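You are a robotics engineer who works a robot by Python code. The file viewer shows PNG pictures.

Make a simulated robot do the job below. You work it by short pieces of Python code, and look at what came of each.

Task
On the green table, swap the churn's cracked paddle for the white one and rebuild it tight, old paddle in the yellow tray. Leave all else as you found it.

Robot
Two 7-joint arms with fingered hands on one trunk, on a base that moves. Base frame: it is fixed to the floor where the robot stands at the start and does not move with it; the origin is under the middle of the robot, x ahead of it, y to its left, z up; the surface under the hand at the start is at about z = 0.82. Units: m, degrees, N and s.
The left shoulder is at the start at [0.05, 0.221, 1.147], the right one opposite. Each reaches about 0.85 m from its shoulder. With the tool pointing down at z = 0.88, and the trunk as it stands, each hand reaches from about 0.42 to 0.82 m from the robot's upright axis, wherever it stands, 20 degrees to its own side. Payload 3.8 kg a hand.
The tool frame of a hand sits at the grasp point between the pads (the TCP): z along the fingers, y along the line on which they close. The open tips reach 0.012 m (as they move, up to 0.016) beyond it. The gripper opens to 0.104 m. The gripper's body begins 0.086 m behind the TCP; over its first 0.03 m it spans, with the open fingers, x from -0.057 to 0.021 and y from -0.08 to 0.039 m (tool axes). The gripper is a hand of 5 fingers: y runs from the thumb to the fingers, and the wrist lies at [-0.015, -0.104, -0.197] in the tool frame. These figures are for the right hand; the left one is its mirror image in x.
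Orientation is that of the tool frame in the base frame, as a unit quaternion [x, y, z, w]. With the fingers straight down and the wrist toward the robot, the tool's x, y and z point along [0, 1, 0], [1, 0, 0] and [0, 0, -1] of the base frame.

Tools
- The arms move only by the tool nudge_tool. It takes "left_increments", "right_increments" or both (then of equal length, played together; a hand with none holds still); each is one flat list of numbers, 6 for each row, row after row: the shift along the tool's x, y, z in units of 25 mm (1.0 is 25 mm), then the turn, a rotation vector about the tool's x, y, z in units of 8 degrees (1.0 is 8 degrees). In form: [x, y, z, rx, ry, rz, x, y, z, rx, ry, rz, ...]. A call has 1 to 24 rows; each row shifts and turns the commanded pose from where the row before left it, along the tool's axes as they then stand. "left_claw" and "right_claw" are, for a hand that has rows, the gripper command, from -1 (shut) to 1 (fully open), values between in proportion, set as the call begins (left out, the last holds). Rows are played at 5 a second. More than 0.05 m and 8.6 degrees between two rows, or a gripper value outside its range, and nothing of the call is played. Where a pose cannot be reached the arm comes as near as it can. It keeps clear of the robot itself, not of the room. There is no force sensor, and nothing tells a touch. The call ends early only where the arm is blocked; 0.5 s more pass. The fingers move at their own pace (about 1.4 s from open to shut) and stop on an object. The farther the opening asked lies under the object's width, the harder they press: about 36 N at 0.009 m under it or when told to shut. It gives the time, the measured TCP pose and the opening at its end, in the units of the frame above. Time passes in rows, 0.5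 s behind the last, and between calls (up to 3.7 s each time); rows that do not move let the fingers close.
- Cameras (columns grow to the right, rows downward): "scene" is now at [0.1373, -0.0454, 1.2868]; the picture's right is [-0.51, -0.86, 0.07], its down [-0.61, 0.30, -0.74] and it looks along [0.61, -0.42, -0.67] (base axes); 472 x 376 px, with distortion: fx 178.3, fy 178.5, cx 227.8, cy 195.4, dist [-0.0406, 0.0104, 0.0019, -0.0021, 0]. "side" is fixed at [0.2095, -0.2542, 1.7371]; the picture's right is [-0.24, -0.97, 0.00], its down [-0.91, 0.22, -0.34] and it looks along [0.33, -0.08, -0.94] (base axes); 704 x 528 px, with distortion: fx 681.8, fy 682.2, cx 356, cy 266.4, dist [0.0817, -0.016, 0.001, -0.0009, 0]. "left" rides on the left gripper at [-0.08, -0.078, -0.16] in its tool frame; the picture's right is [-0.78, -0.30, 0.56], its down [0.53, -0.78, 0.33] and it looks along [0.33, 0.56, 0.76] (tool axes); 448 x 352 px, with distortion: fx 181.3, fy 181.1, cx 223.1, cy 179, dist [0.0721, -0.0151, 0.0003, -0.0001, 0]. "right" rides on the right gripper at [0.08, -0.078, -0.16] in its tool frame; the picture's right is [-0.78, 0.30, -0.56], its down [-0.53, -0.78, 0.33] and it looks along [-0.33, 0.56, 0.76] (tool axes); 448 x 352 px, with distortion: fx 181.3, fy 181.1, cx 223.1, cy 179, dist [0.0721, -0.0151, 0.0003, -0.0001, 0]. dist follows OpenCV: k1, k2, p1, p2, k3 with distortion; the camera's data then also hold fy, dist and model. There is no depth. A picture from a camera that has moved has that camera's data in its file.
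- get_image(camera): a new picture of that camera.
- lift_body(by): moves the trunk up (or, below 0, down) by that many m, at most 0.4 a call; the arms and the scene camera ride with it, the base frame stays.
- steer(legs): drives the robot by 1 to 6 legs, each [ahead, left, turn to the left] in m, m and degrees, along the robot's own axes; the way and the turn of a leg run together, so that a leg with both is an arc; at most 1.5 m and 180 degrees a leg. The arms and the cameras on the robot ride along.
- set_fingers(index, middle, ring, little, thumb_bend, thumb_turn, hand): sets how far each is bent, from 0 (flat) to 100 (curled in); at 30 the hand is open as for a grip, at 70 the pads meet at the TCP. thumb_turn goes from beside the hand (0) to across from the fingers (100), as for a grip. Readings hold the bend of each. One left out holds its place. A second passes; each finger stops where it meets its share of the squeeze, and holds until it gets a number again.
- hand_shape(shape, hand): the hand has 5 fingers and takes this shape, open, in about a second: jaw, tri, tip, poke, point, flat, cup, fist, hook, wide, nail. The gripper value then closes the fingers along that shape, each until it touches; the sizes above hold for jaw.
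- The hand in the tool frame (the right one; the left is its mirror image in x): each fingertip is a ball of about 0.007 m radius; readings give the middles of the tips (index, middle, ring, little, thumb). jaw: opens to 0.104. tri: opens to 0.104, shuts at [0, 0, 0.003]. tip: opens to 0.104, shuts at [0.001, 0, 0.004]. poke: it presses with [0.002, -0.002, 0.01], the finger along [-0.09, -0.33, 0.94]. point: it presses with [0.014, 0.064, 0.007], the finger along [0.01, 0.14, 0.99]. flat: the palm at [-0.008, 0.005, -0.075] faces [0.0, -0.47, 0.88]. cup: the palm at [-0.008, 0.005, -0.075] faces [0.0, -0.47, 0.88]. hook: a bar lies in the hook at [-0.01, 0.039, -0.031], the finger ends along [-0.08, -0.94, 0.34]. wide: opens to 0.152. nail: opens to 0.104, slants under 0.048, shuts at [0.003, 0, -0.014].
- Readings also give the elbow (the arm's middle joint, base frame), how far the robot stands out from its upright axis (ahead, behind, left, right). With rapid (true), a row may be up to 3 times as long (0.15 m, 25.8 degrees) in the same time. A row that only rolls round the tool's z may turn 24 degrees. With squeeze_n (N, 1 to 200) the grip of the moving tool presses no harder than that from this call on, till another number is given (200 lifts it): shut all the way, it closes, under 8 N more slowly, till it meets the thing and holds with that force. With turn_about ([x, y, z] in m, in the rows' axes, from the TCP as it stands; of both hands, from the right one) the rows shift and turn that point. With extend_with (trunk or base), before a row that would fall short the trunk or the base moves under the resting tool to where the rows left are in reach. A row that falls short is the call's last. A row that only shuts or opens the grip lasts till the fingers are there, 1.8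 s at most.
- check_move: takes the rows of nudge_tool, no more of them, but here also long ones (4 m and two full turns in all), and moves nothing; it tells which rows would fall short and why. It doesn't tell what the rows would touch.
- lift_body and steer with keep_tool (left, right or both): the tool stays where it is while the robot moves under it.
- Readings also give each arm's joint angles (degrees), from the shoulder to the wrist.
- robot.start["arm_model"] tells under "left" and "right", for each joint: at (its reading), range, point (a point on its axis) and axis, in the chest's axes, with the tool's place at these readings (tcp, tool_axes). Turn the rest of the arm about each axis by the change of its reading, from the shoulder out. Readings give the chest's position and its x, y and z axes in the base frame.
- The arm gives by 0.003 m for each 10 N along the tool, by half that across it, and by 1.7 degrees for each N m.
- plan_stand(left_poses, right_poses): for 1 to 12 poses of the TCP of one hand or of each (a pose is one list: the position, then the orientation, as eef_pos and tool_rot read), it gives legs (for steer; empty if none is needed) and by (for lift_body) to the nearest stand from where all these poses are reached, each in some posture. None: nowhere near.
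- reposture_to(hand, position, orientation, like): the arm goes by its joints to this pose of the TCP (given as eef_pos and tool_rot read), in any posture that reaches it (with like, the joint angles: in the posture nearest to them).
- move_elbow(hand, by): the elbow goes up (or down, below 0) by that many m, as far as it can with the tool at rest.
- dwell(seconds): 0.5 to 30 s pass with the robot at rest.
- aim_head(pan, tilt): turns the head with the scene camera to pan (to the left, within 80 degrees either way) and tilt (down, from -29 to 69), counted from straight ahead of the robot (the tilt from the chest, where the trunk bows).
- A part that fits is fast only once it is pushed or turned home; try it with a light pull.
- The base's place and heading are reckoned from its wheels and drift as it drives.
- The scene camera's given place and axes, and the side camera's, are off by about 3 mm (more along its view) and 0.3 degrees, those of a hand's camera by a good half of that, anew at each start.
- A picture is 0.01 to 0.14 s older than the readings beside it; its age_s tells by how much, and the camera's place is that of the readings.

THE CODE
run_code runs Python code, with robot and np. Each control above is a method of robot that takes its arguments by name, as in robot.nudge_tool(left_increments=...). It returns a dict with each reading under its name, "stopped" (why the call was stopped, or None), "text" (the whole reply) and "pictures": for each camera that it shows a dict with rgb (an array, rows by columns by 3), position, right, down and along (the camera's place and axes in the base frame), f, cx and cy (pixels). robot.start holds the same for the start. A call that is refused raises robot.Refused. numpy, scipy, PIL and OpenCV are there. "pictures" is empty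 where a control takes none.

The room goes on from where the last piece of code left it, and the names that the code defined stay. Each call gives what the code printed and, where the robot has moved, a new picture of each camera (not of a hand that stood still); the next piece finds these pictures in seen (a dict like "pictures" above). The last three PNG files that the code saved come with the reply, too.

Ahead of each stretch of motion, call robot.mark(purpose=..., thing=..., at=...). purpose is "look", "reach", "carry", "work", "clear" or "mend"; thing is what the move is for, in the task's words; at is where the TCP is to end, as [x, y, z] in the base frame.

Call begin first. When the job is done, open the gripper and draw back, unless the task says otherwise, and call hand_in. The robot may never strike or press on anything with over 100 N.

Request:
begin()

```text
The code runs in /workdir/runs/start0.
time_s: 0.0
left_eef_pos: [0.5299, 0.0022, 1.1104]
left_tool_rot: [0.707, 0.707, 0.0, 0.0]
left_opening: 0.1037
left_shape: jaw
left_bend: [30.0, 30.0, 30.0, 30.0, 30.0, 97.0]
left_fingertips: [[-0.0059, 0.0584, 0.0028], [0.0115, 0.0591, 0.0043], [0.028, 0.0605, 0.0002], [0.0433, 0.0568, -0.0178], [-0.0003, -0.0585, 0.0016]]
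left_joint angles: [84.0, 10.3, -46.0, 96.8, 37.3, -115.2, 53.1]
left_elbow: [0.3377, 0.2516, 1.0946]
right_eef_pos: [0.3872, -0.4535, 1.1191]
right_tool_rot: [0.707, 0.707, 0.0, 0.0]
right_opening: 0.1037
right_shape: jaw
right_bend: [30.0, 30.0, 30.0, 30.0, 30.0, 97.0]
right_fingertips: [[0.0059, 0.0575, 0.0029], [-0.0109, 0.059, 0.0042], [-0.0274, 0.0589, -0.0003], [-0.0423, 0.0574, -0.0191], [-0.0005, -0.0585, 0.0024]]
right_joint angles: [21.8, 63.9, 38.0, 116.2, 72.8, -110.8, 9.4]
right_elbow: [0.0997, -0.4903, 1.0421]
trunk travel left (down, up): [-0.225, 0.231]
robot x, y, heading: [0.0019, 0.0001, 0.1]
stands out: [0.606, 0.316, 0.322, 0.558]
chest position: [0.0109, 0.0001, 1.1528]
chest axes: [[0.99, 0.0, -0.1411], [0.0, 1.0, 0.0001], [0.1411, -0.0001, 0.99]]
head pan, tilt: [-30.8, 35.3]
at 0 s; pictures: scene, right, left, side
```

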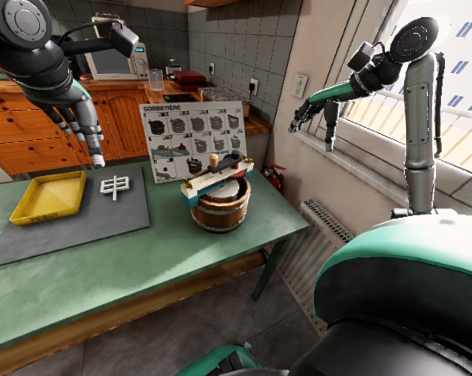

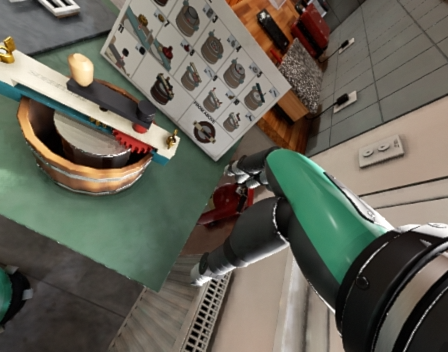

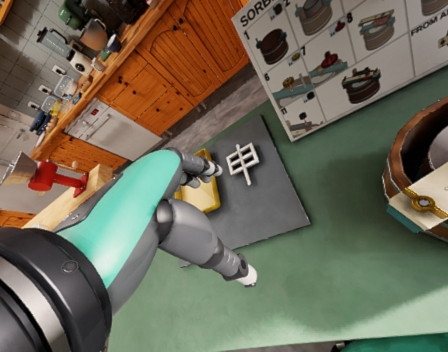

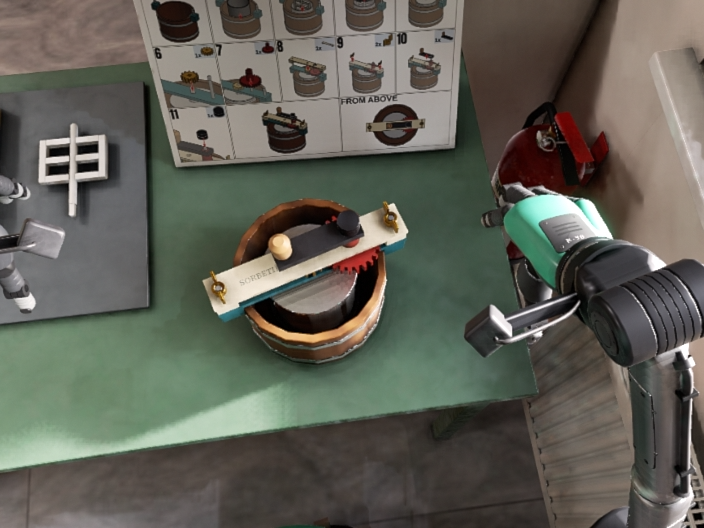

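```python
from PIL import Image
import cv2, json
print(robot.start.keys())
P=robot.start['pictures']
for k,v in P.items():
    print(k,{a:(b if a!='rgb' else b.shape) for a,b in v.items()})
def save(img,name,box=None,s=1):
    im=Image.fromarray(img)
    if box: im=im.crop(box)
    im=im.resize((int(im.width*s),int(im.height*s)),Image.LANCZOS)
    im.save(name)
save(P['side']['rgb'],'a.png',(130,0,480,180),4)
save(P['side']['rgb'],'b.png',(190,180,420,380),5)
save(P['scene']['rgb'],'c.png',(130,90,270,240),7)
print(robot.start['arm_model'])
```

```text
dict_keys(['stopped', 'text', 'time_s', 'left_eef_pos', 'left_tool_rot', 'left_opening', 'left_shape', 'left_bend', 'left_fingertips', 'left_joint angles', 'left_elbow', 'right_eef_pos', 'right_tool_rot', 'right_opening', 'right_shape', 'right_bend', 'right_fingertips', 'right_joint angles', 'right_elbow', 'trunk travel left (down, up)', 'robot x, y, heading', 'stands out', 'chest position', 'chest axes', 'head pan, tilt', 'pictures', 'arm_model'])
scene {'position': array([ 0.1373, -0.0454,  1.2868]), 'right': array([-0.5069, -0.859 ,  0.0721]), 'down': array([-0.6066,  0.296 , -0.7378]), 'along': array([ 0.6124, -0.4177, -0.6711]), 'f': 178.3, 'cx': 227.8, 'cy': 195.4, 'fy': 178.5, 'dist': array([-0.0406,  0.0104,  0.0019, -0.0021,  0.    ]), 'model': 'radial', 'age_s': 0.117, 'rgb': (376, 472, 3)}
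right {'position': array([ 0.3098, -0.3732,  1.2788]), 'right': array([ 0.2951, -0.7768,  0.5564]), 'down': array([-0.7765, -0.5342, -0.334 ]), 'along': array([ 0.5567, -0.3335, -0.7608]), 'f': 181.3, 'cx': 223.1, 'cy': 179.0, 'fy': 181.1, 'dist': array([ 0.0721, -0.0151,  0.0003, -0.0001,  0.    ]), 'model': 'radial', 'age_s': 0.099, 'rgb': (352, 448, 3)}
left {'position': array([ 0.453 , -0.0784,  1.272 ]), 'right': array([-0.2948, -0.7758, -0.5579]), 'down': array([-0.7769,  0.5345, -0.3327]), 'along': array([ 0.5563,  0.3353, -0.7603]), 'f': 181.3, 'cx': 223.1, 'cy': 179.0, 'fy': 181.1, 'dist': array([ 0.0721, -0.0151,  0.0003, -0.0001,  0.    ]), 'model': 'radial', 'age_s': 0.099, 'rgb': (352, 448, 3)}
side {'position': array([ 0.2095, -0.2542,  1.7371]), 'right': array([-0.2384, -0.9712,  0.    ]), 'down': array([-0.9128,  0.2241, -0.3414]), 'along': array([ 0.3315, -0.0814, -0.9399]), 'f': 681.8, 'cx': 356.0, 'cy': 266.4, 'fy': 682.2, 'dist': array([ 0.0817, -0.016 ,  0.001 , -0.0009,  0.    ]), 'model': 'radial', 'age_s': 0.128, 'rgb': (528, 704, 3)}
{'left': {'at': [84.01, 10.34, -45.97, 96.81, 37.29, -115.17, 53.07], 'range': [[-66.0, 170.0], [-23.0, 147.0], [-147.0, 147.0], [2.0, 144.0], [-164.0, 164.0], [-115.0, 115.0], [-172.0, 172.0]], 'point': [[0.0397, 0.1522, 0.0002], [0.0397, 0.2212, 0.0002], [0.1254, 0.237, -0.0088], [0.3313, 0.2527, -0.0097], [0.3695, 0.1796, 0.0616], [0.3881, 0.0182, 0.2145], [0.4271, 0.0183, 0.1756]], 'axis': [[0.0, -1.0, 0.0001], [0.1041, 0.0001, 0.9946], [-0.9784, -0.1795, 0.1025], [0.0492, -0.6838, -0.728], [-0.0833, 0.7235, -0.6853], [-0.5639, -0.6012, -0.5662], [-0.7082, -0.0007, 0.706]], 'slides': [False, False, False, False, False, False, False], 'tcp': [0.5193, 0.0033, 0.0339], 'tool_axes': [[-0.0008, 1.0, 0.0001], [0.99, 0.0008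, 0.1407], [0.1407, 0.0002, -0.99]]}, 'right': {'at': [21.83, 63.87, 37.97, 116.18, 72.82, -110.75, 9.42], 'range': [[-66.0, 170.0], [-23.0, 147.0], [-147.0, 147.0], [2.0, 144.0], [-164.0, 164.0], [-115.0, 115.0], [-172.0, 172.0]], 'point': [[0.0397, -0.1519, 0.0002], [0.0397, -0.221, 0.0003], [0.054, -0.2996, -0.0356], [0.1031, -0.4912, -0.0953], [0.1563, -0.5025, -0.0007], [0.2455, -0.4683, 0.2008], [0.2845, -0.4683, 0.162]], 'axis': [[0.0, -1.0, 0.0001], [-0.9282, 0.0, -0.3721], [0.1639, -0.8978, -0.4087], [-0.8344, -0.3472, 0.4281], [0.4, 0.153, 0.9037], [0.1159, -0.9865, 0.1158], [0.7084, 0.0004, -0.7058]], 'slides': [False, False, False, False, False, False, False], 'tcp': [0.3767, -0.4533, 0.0203], 'tool_axes': [[-0.0004, 1.0, 0.0002], [0.99, 0.0003, 0.1411], [0.1411, 0.0002, -0.99]]}}
at 0 s; pictures: a.png, b.png, c.png
```

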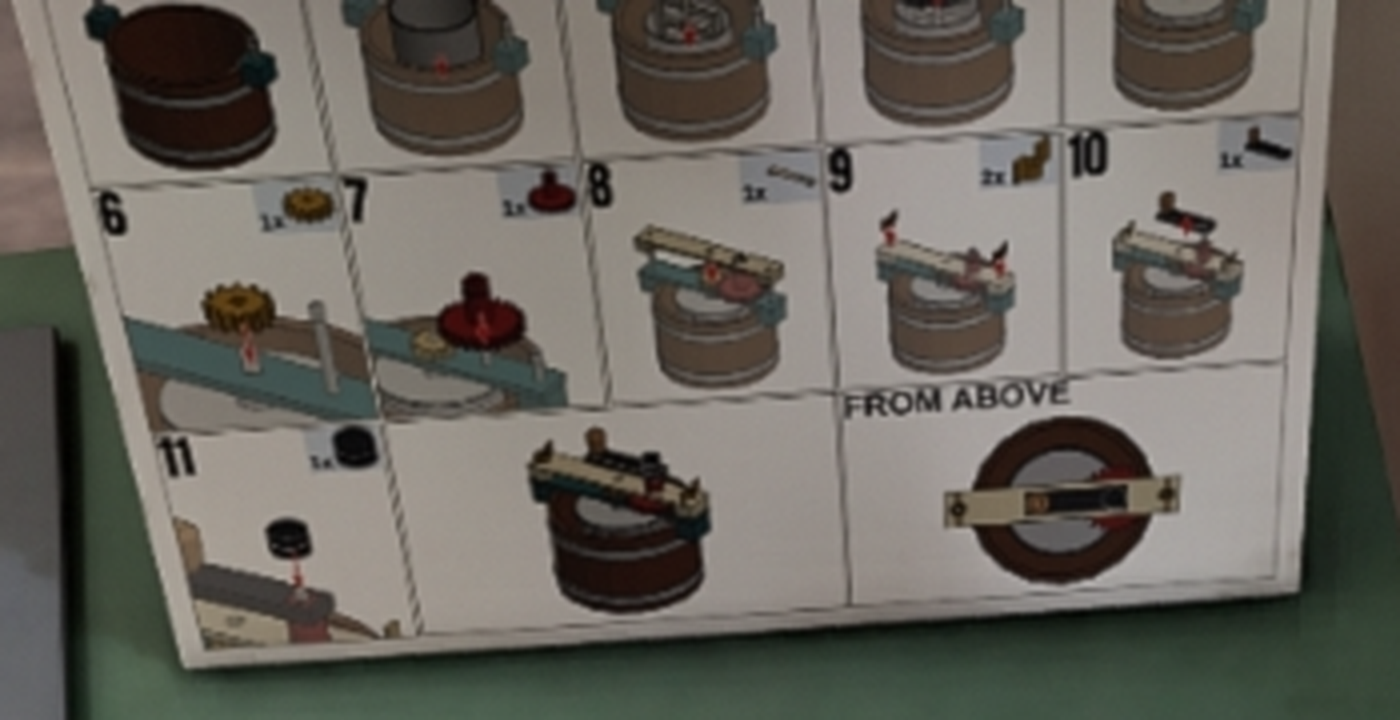

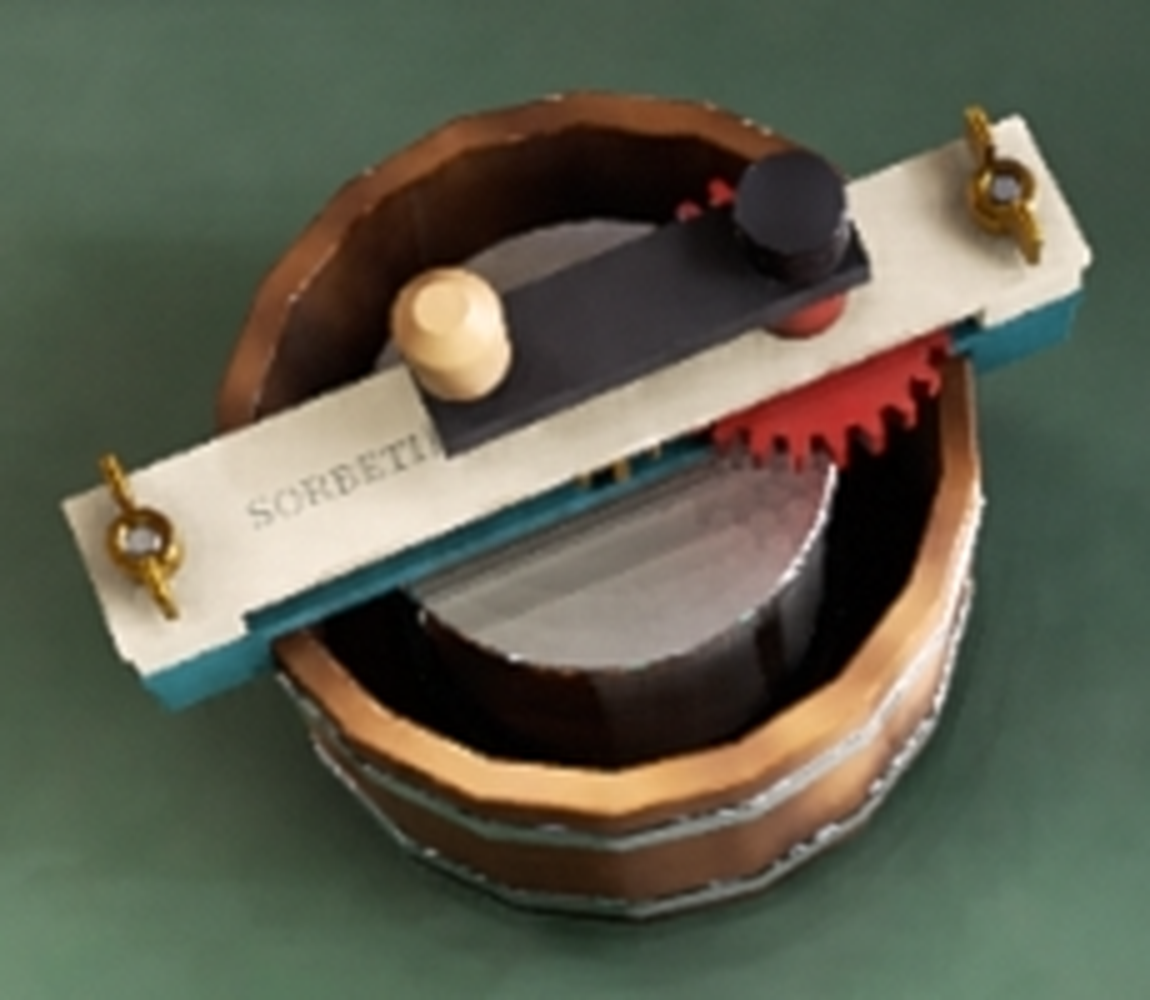

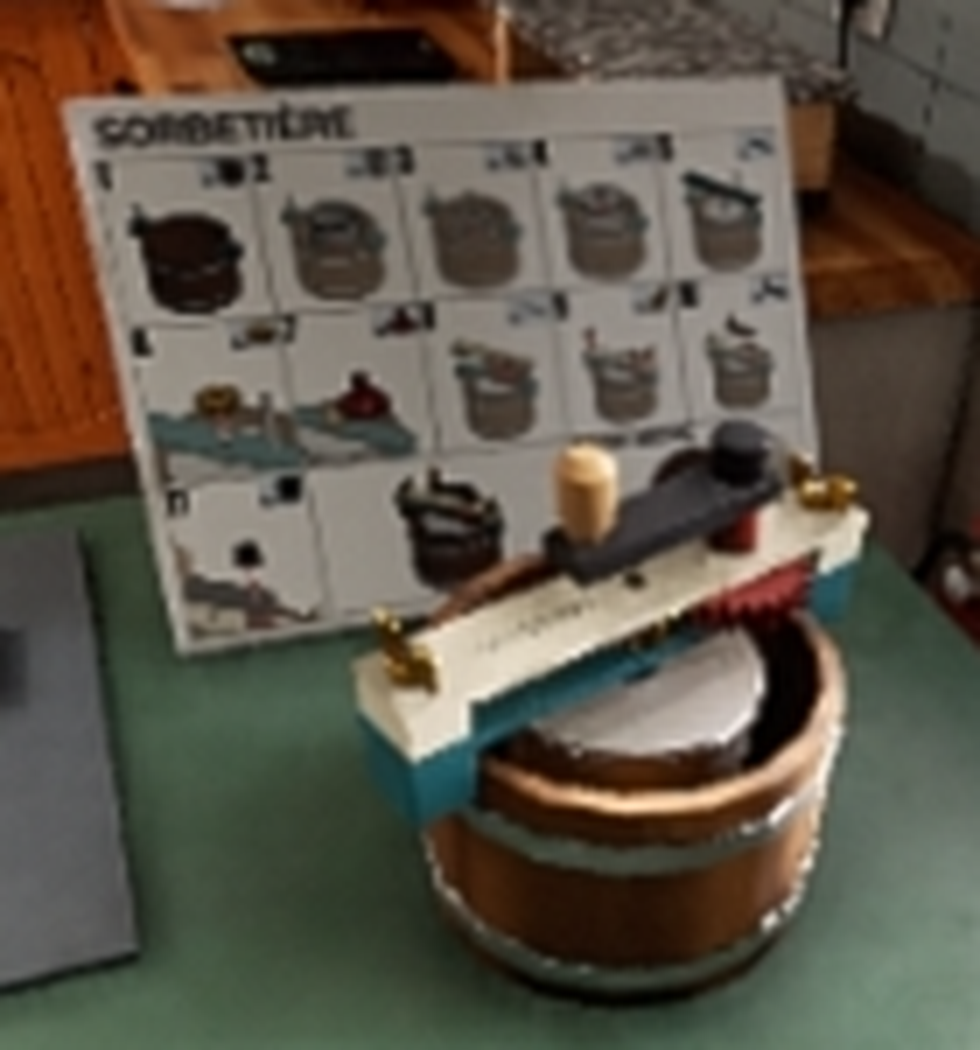

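```python
save(P['right']['rgb'],'a.png',(0,0,290,210),5)
save(P['left']['rgb'],'b.png',(200,0,448,260),5)
save(P['side']['rgb'],'c.png',(0,60,180,340),4)
```

```text
at 0 s; pictures: a.png, b.png, c.png
```

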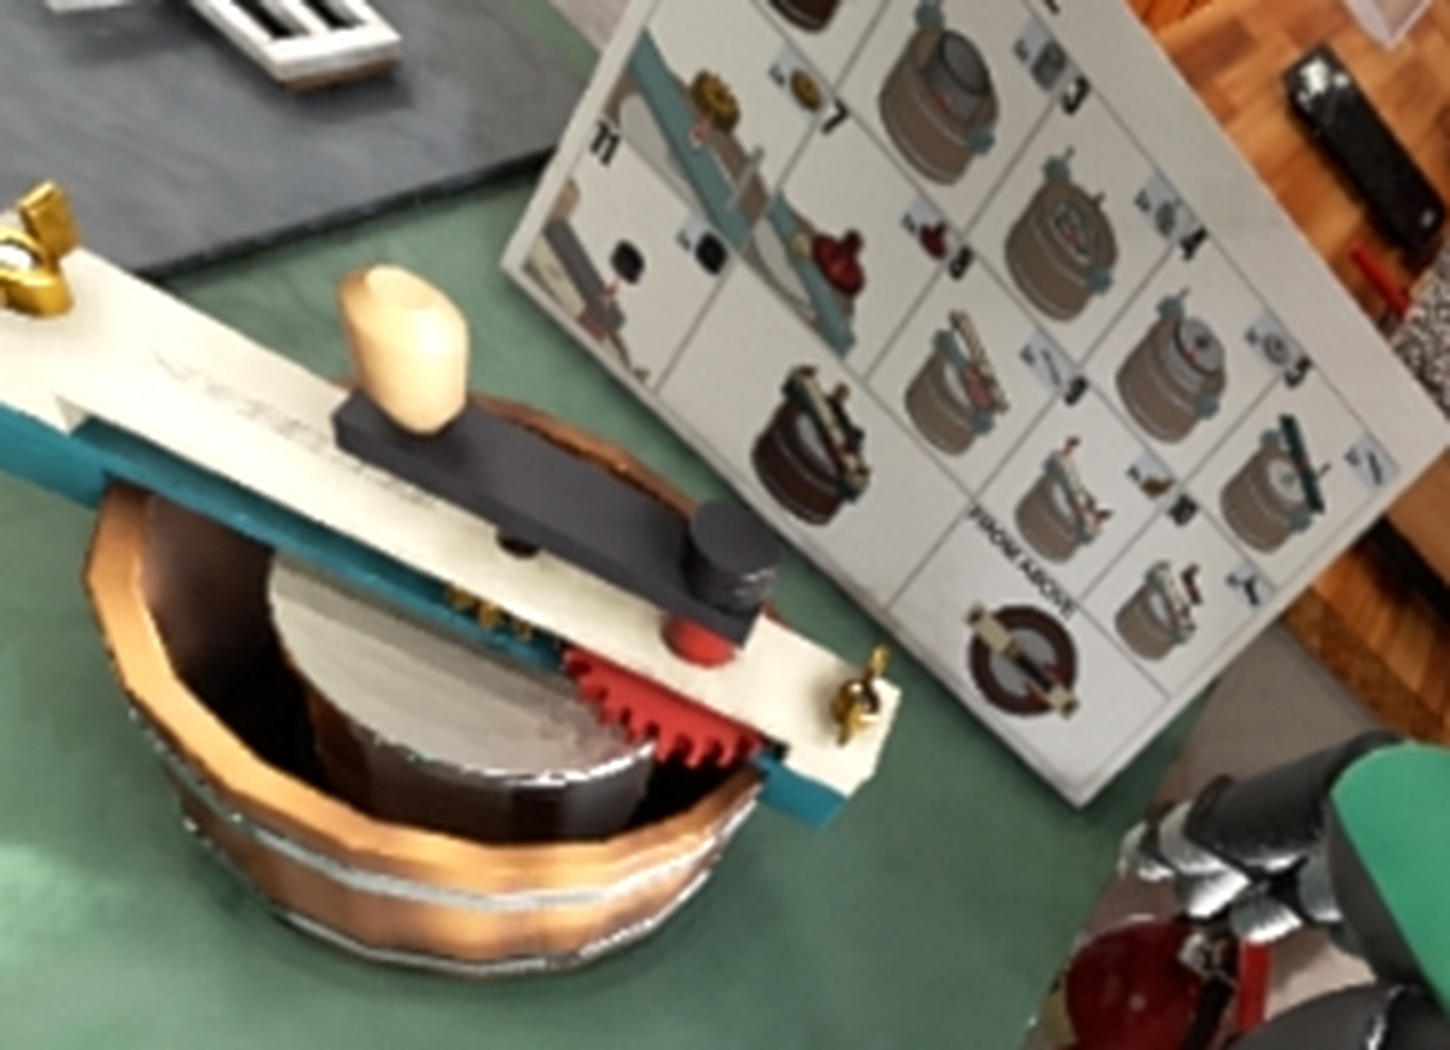

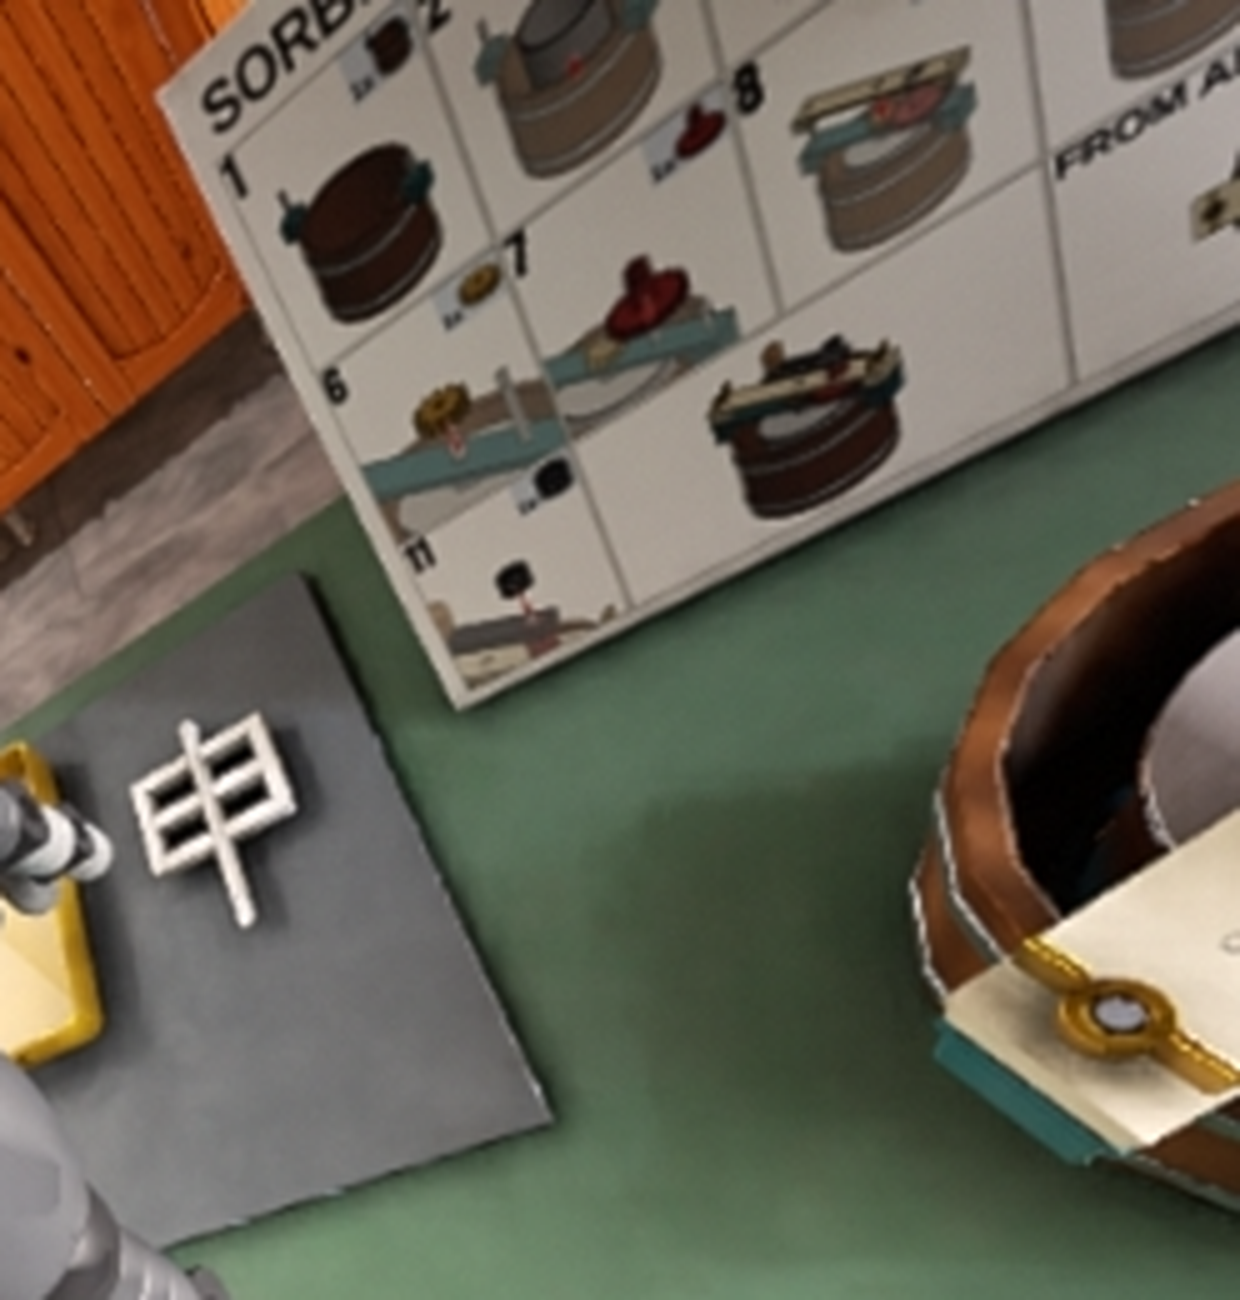

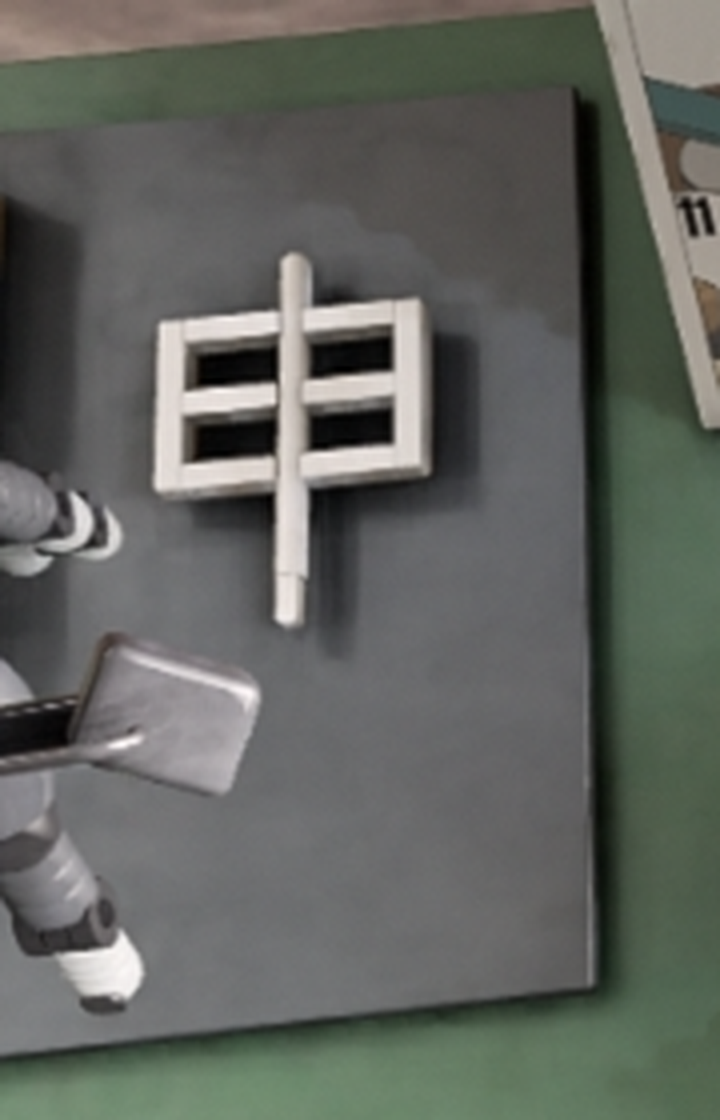

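```python
from scipy.spatial.transform import Rotation as R
from scipy.optimize import least_squares
def K(c): return np.array([[c['f'],0,c['cx']],[0,c.get('fy',c['f']),c['cy']],[0,0,1.]])
def Rc(c):
    M=np.array([c['right'],c['down'],c['along']],float)
    u,s,vt=np.linalg.svd(M); return u@vt
def ray(c,uv):
    p=cv2.undistortPointsIter(np.array([[uv]],float),K(c),np.array(c['dist'],float),None,None,(cv2.TERM_CRITERIA_COUNT|cv2.TERM_CRITERIA_EPS,100,1e-10))[0,0]
    d=Rc(c).T@np.array([p[0],p[1],1]); return np.array(c['position'],float),d/np.linalg.norm(d)
def proj(c,X):
    X=np.atleast_2d(np.array(X,float)); Y=(X-c['position'])@Rc(c).T
    uv,_=cv2.projectPoints(Y.reshape(-1,1,3),np.zeros(3),np.zeros(3),K(c),np.array(c['dist'],float))
    return uv.reshape(-1,2)
def onz(c,uv,z):
    o,d=ray(c,uv); return o+d*(z-o[2])/d[2]
def tri(*obs):
    A=np.zeros((3,3));b=np.zeros(3)
    for c,uv in obs:
        o,d=ray(c,uv); M=np.eye(3)-np.outer(d,d); A+=M;b+=M@o
    X=np.linalg.solve(A,b)
    r=least_squares(lambda X:np.concatenate([proj(c,X)[0]-uv for c,uv in obs]),X)
    return r.x.round(4),r.fun.round(1)
def px(box,s,p): # enlarged px -> original px
    return np.array([box[0]+(p[0]+.5)/s-.5,box[1]+(p[1]+.5)/s-.5])
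S=lambda p:(P['side'],px((190,180),5,p))
C=lambda p:(P['scene'],px((130,90),7,p))
Rr=lambda p:(P['right'],px((0,0),5,p))
L=lambda p:(P['left'],px((200,0),5,p))
print('cap top',tri(S((790,200)),C((741,441)),Rr((735,540))))
print('knob top',tri(S((440,307)),C((583,457)),Rr((388,290))))
print('stud L',tri(S((141,541)),L((1121,1013)),Rr((10,262))))
print('stud R',tri(S((1004,188)),Rr((862,703))))
print('cover corner near L',tri(S((120,655)),C((408,752))))
print('cover corner far L',tri(S((62,502)),C((355,665)),L((958,990))))
print('cover corner far R',tri(S((1020,115)),Rr((900,688))))
print('cover corner near R',tri(S((1091,257)),C((868,515)),Rr((874,771))))
print('board bl',tri((P['side'],px((130,0),4,(185,667))),C((178,655)),Rr((503,268)),L((460,712))))
print('board br',tri((P['side'],px((130,0),4,(1300,592))),Rr((1082,806))))
S2=lambda p:(P['side'],px((0,60),4,p))
print('mat near right',tri(S2((597,988)),L((553,1122)),C((138,955))))
print('mat far right',tri(S2((575,88)),L((302,573)),C((78,530))))
print('paddle tip',tri(S2((295,255)),L((187,722))))
print('paddle top',tri(S2((289,622)),L((247,920))))
print('paddle c1',tri(S2((422,299)),L((259,712))))
print('paddle c2',tri(S2((158,322)),L((130,785))))
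print('paddle c3',tri(S2((155,489)),L((157,876))))
print('paddle c4',tri(S2((428,468)),L((296,806)),Rr((283,70))))
```

```text
cap top (array([ 0.5142, -0.3187,  1.0364]), array([-0.5, -0.8,  1.2, -0.4, -0.8,  0.8]))
knob top (array([ 0.4981, -0.237 ,  1.0564]), array([-1.1,  0.1,  1.3, -0.7,  0.2,  0.4]))
stud L (array([ 0.4835, -0.1595,  0.9978]), array([-0.2, -0.7,  0.1,  0.3, -0.2,  0.3]))
stud R (array([ 0.5208, -0.373 ,  0.9984]), array([ 0.4, -0.4, -0.8, -0. ]))
cover corner near L (array([ 0.4663, -0.1467,  0.9703]), array([ 0.1,  0. , -0.1, -0. ]))
cover corner far L (array([ 0.5003, -0.1431,  0.9893]), array([ 0.4, -0.8,  0.8, -0.5, -0.3,  1.1]))
cover corner far R (array([ 0.5389, -0.3816,  0.9965]), array([ 0.2, -0.2, -0.4, -0. ]))
cover corner near R (array([ 0.5046, -0.3898,  0.9869]), array([-0.4, -1.2,  1.7,  0. , -1.3,  0.9]))
board bl (array([ 0.7513, -0.1097,  0.8241]), array([-0.4, -0.7,  0.8, -0.2, -0.8,  0.6,  0.4,  0.2]))
board br (array([ 0.6715, -0.5181,  0.8441]), array([-0.,  0.,  0.,  0.]))
mat near right (array([ 0.5454, -0.0389,  0.8194]), array([-0.8, -0.7,  0.9,  0.1,  0.7,  0.9]))
mat far right (array([ 0.909 , -0.0843,  0.8232]), array([-0.2, -0.2,  0.4,  0.5,  0.6, -0.2]))
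paddle tip (array([0.8305, 0.0158, 0.8625]), array([-0.2, -0.1,  0.6, -0. ]))
paddle top (array([0.6883, 0.0351, 0.859 ]), array([-0.5, -0.8,  1.5,  1.1]))
paddle c1 (array([ 0.8065, -0.024 ,  0.8566]), array([-0.4, -0.2,  1. ,  0.2]))
paddle c2 (array([0.8002, 0.0584, 0.8818]), array([-0.3,  0. ,  0.6, -0.2]))
paddle c3 (array([0.7372, 0.0668, 0.8783]), array([-0.2,  0. ,  0.4, -0.2]))
paddle c4 (array([ 0.746 , -0.0145,  0.8441]), array([-0.2, -0.9,  1. , -0. , -1. ,  0.6]))
at 0 s; pictures: none, as the robot has not moved
```

```python
def grab(cam,n=1):
    ims=[]
    for i in range(n):
        r=robot.get_image(camera=cam)
        c=r['pictures'][cam]; ims.append(c['rgb'].astype(float))
    c=dict(c); c['rgb']=np.clip(np.mean(ims,0)+.5,0,255).astype(np.uint8); c['std']=np.std(ims,0).mean()
    return c
import time
t=time.time()
G0={k:grab(k,4) for k in ['side','scene','left','right']}
print(time.time()-t,{k:v['std'] for k,v in G0.items()})
def sharp(img,box,s,name,gain=1.0,amt=0.8):
    im=np.array(Image.fromarray(img).crop(box).resize((int((box[2]-box[0])*s),int((box[3]-box[1])*s)),Image.BICUBIC)).astype(float)
    bl=cv2.GaussianBlur(im,(0,0),s*0.8)
    im=np.clip((im+amt*(im-bl))*gain,0,255).astype(np.uint8)
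    Image.fromarray(im).save(name)
sharp(G0['side']['rgb'],(150,35,280,170),9,'a.png',1.4)
sharp(G0['side']['rgb'],(275,25,460,160),8,'b.png',1.4)
sharp(G0['right']['rgb'],(150,0,290,165),8,'c.png',1.4)
```

```text
18.41951584815979 {'side': np.float64(0.6074431092346994), 'scene': np.float64(0.5999197569519124), 'left': np.float64(5.9739106129425394), 'right': np.float64(1.8153010216197614)}
at 0 s; pictures: a.png, b.png, c.png
```

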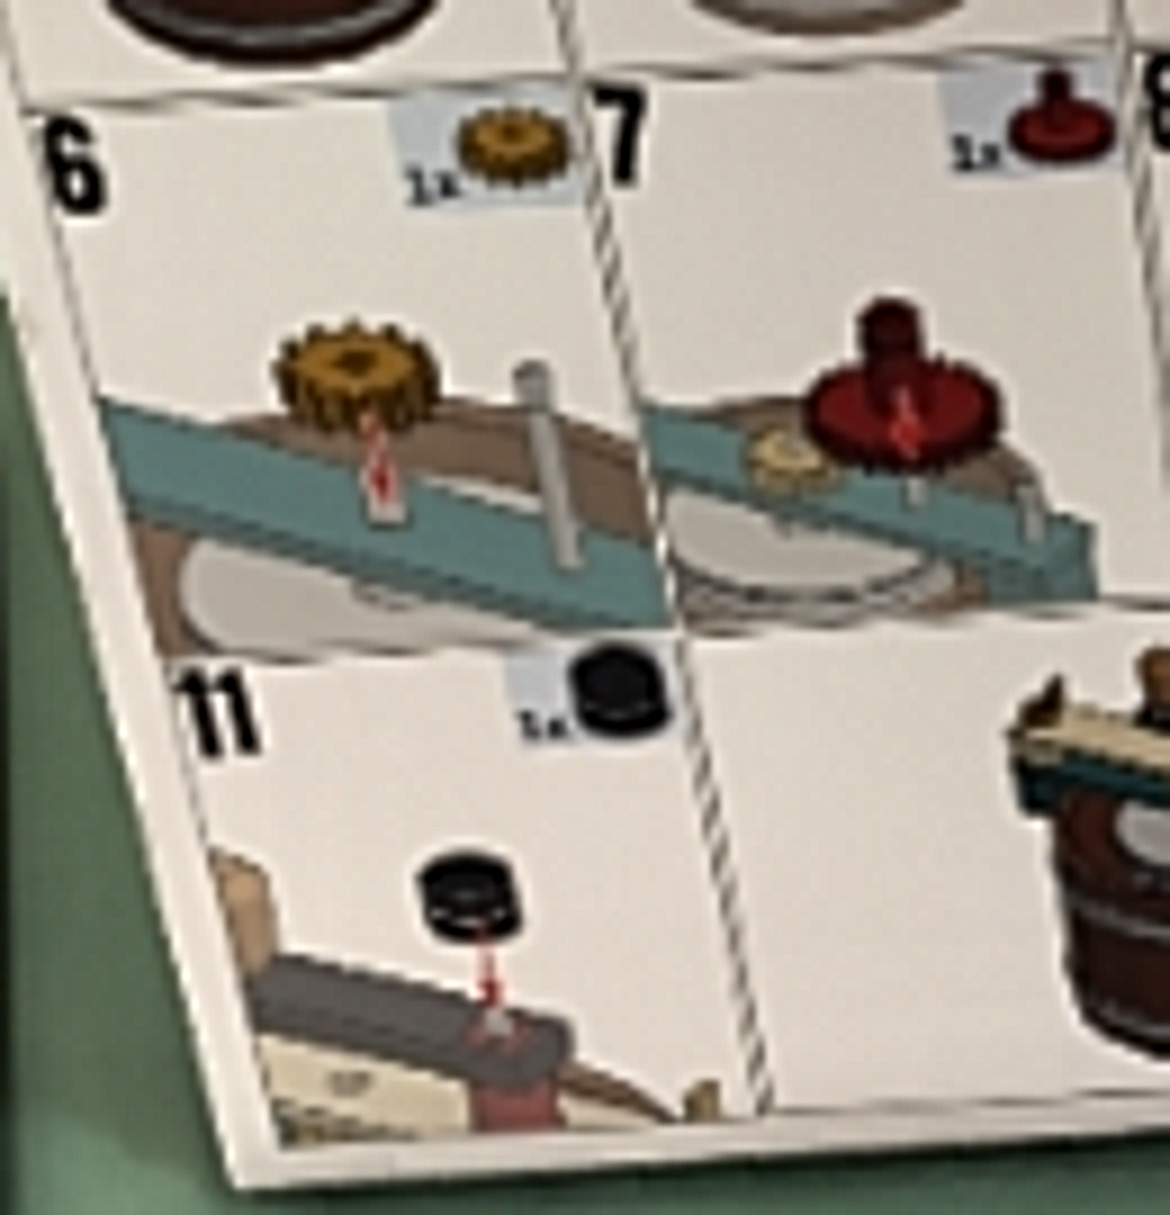

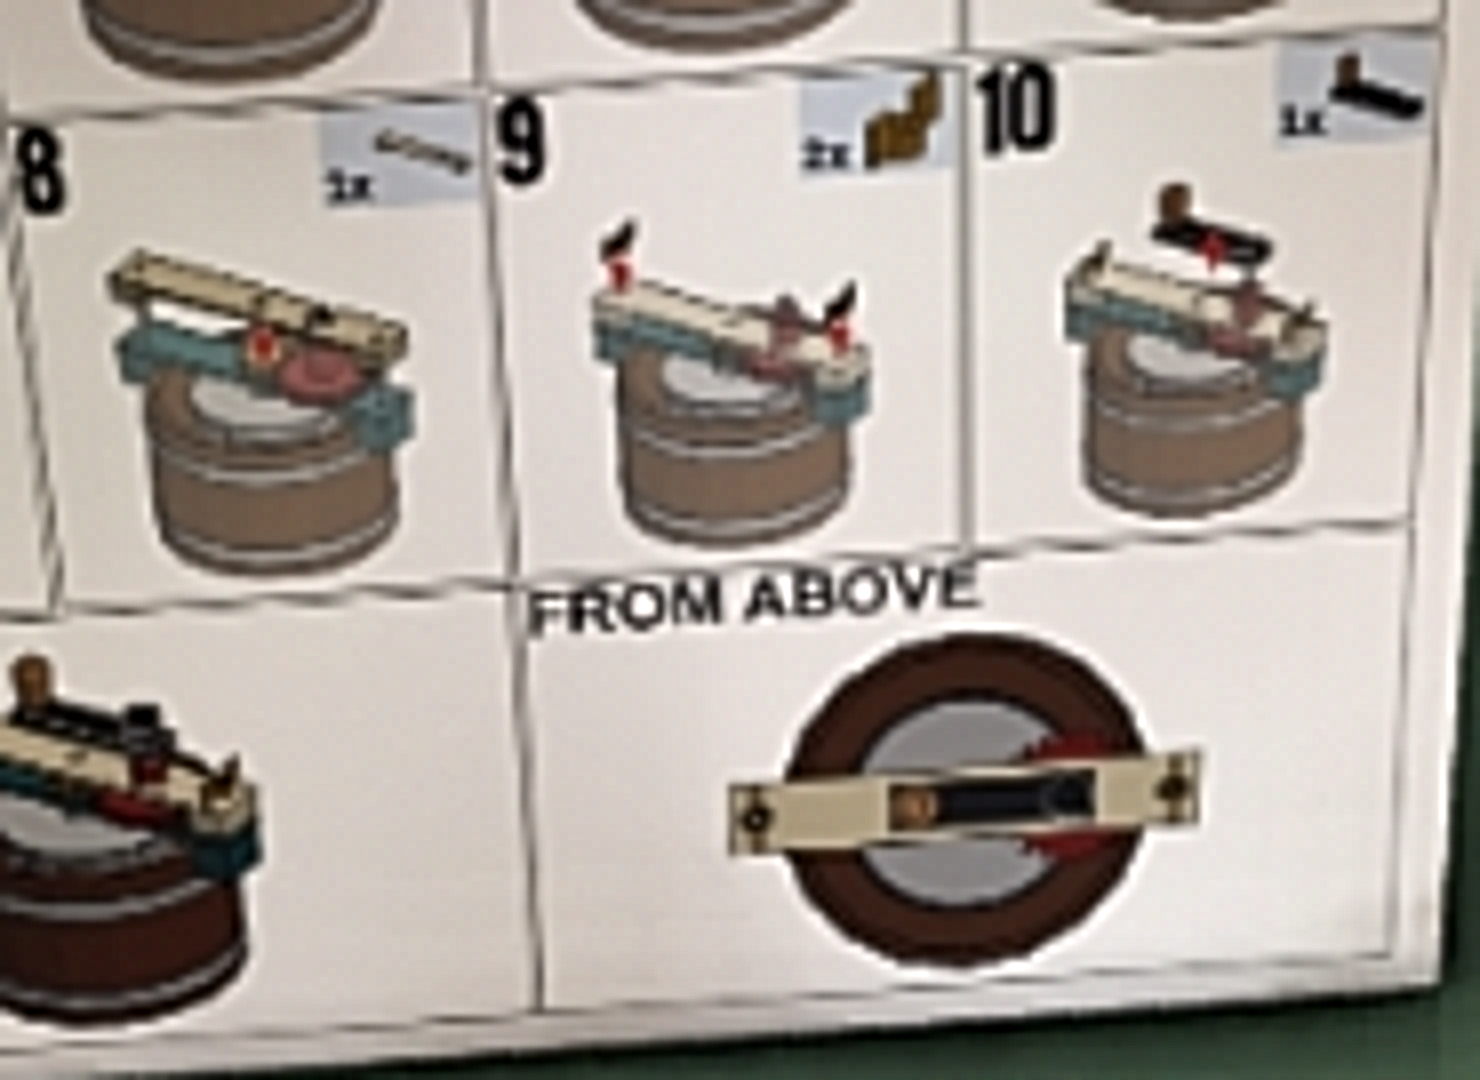

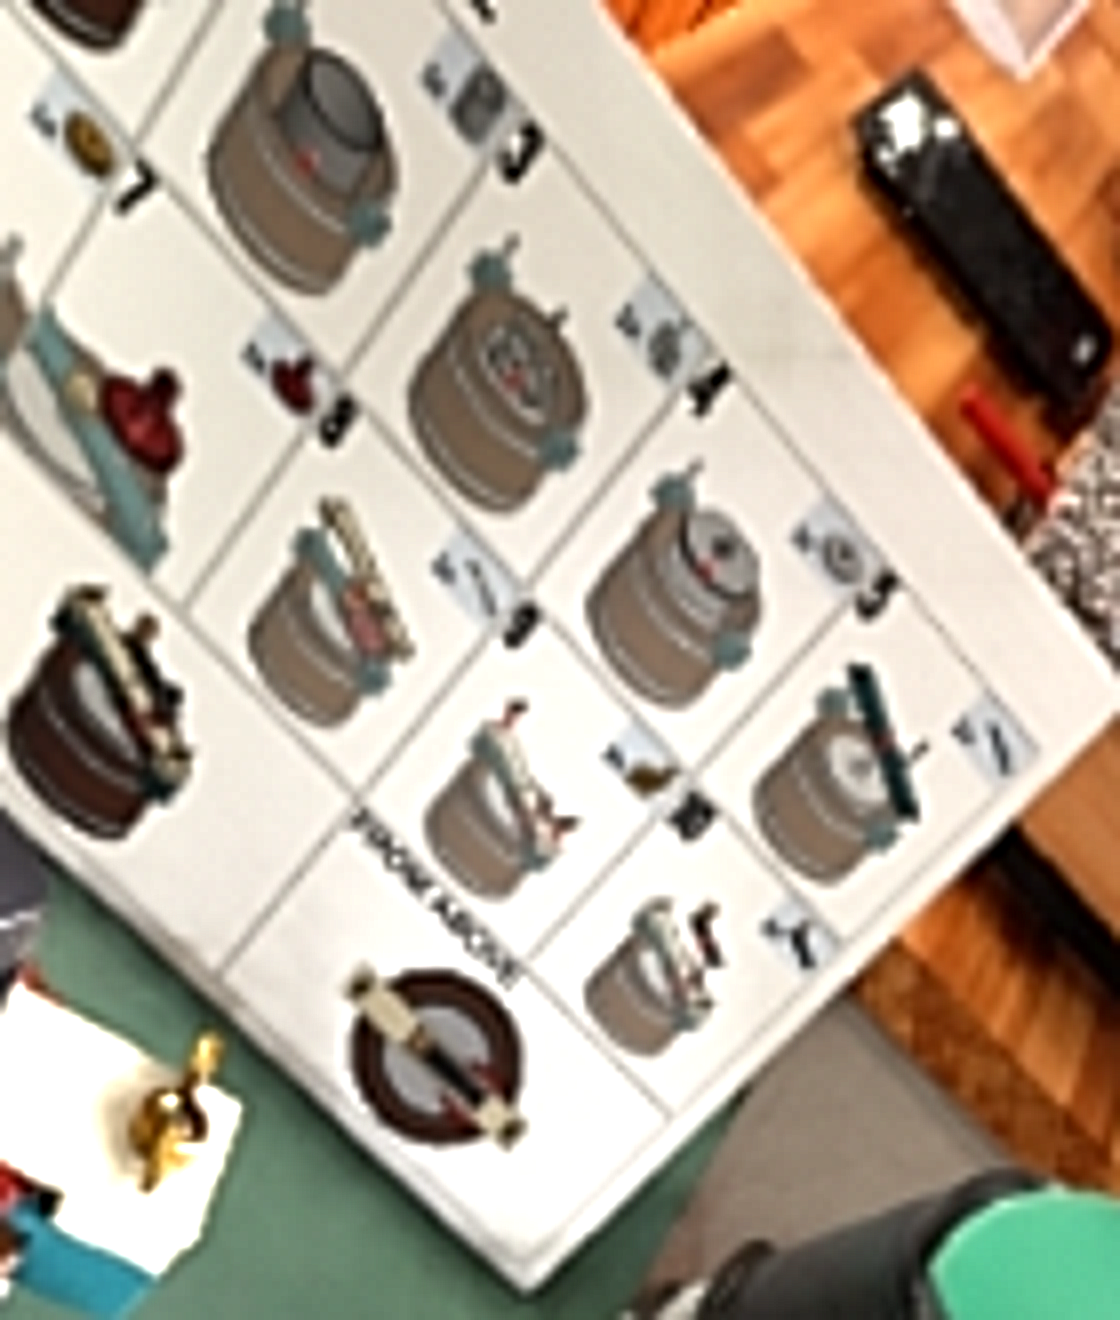

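```python
sd=P['side']; sc=P['scene']
for n,uv in dict(front_left=(0,471),front_right=(538,395),right_far=(465,35),far_left=(0,75),far2=(148,62)).items(): print(n,onz(sd,uv,0.82).round(3))
for n,uv in dict(front_left=(0,349),front_right=(309,226),far_left=(0,183),matfl=(0,265),tray_fl=(11,221),tray_fr=(79,209),tray_br=(85,171),tray_bl=(35,178)).items(): print(n,onz(sc,uv,0.82 if 'tray' not in n else 0.85).round(3))
def ortho(c,z,xr,yr,res=0.001):
    xs=np.arange(xr[1],xr[0],-res); ys=np.arange(yr[1],yr[0],-res)
    Y,X=np.meshgrid(ys,xs); pts=np.stack([X.ravel(),Y.ravel(),np.full(X.size,z)],1)
    Yc=(pts-c['position'])@Rc(c).T
    x=Yc[:,0]/Yc[:,2]; y=Yc[:,1]/Yc[:,2]; r2=x*x+y*y; k1,k2,p1,p2,k3=c['dist']
    f=1+k1*r2+k2*r2*r2
    u=(x*f+2*p1*x*y+p2*(r2+2*x*x))*c['f']+c['cx']; v=(y*f+p1*(r2+2*y*y)+2*p2*x*y)*c.get('fy',c['f'])+c['cy']
    bad=(Yc[:,2]<0.01)|(r2>4); u[bad]=-10
    return cv2.remap(c['rgb'],u.reshape(X.shape).astype(np.float32),v.reshape(X.shape).astype(np.float32),cv2.INTER_CUBIC)
def grid(im,xr,yr,res,step):
    im=np.ascontiguousarray(im)
    for x in np.arange(np.ceil(xr[0]/step)*step,xr[1],step):
        r=int(round((xr[1]-x)/res)); ov=im.copy(); cv2.line(ov,(0,r),(im.shape[1],r),(0,255,255),1); im=cv2.addWeighted(ov,.35,im,.65,0); cv2.putText(im,'%.3f'%x,(2,r-2),0,.4,(255,255,0),1)
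    for y in np.arange(np.ceil(yr[0]/step)*step,yr[1],step):
        r=int(round((yr[1]-y)/res)); ov=im.copy(); cv2.line(ov,(r,0),(r,im.shape[0]),(0,255,255),1); im=cv2.addWeighted(ov,.35,im,.65,0); cv2.putText(im,'%.3f'%y,(r+2,12),0,.4,(255,255,0),1)
    return im
Image.fromarray(grid(ortho(G0['scene'],0.822,(0.2,1.05),(-0.7,0.6)),(0.2,1.05),(-0.7,0.6),.001,.1)).save('a.png')
Image.fromarray(grid(ortho(G0['side'],0.822,(0.2,1.05),(-0.8,0.3)),(0.2,1.05),(-0.8,0.3),.001,.1)).save('b.png')
save(G0['scene']['rgb'],'c.png',(236,0,472,330),4)
```

```text
front_left [0.374 0.167 0.82 ]
front_right [ 0.299 -0.525  0.82 ]
right_far [ 0.877 -0.599  0.82 ]
far_left [0.971 0.126 0.82 ]
far2 [ 0.945 -0.096  0.82 ]
front_left [0.382 0.274 0.82 ]
front_right [ 0.304 -0.51   0.82 ]
far_left [1.009 0.41  0.82 ]
matfl [0.594 0.32  0.82 ]
tray_fl [0.721 0.308 0.85 ]
tray_fr [0.689 0.14  0.85 ]
tray_br [0.913 0.123 0.85 ]
tray_bl [0.938 0.283 0.85 ]
at 0 s; pictures: a.png, b.png, c.png
```

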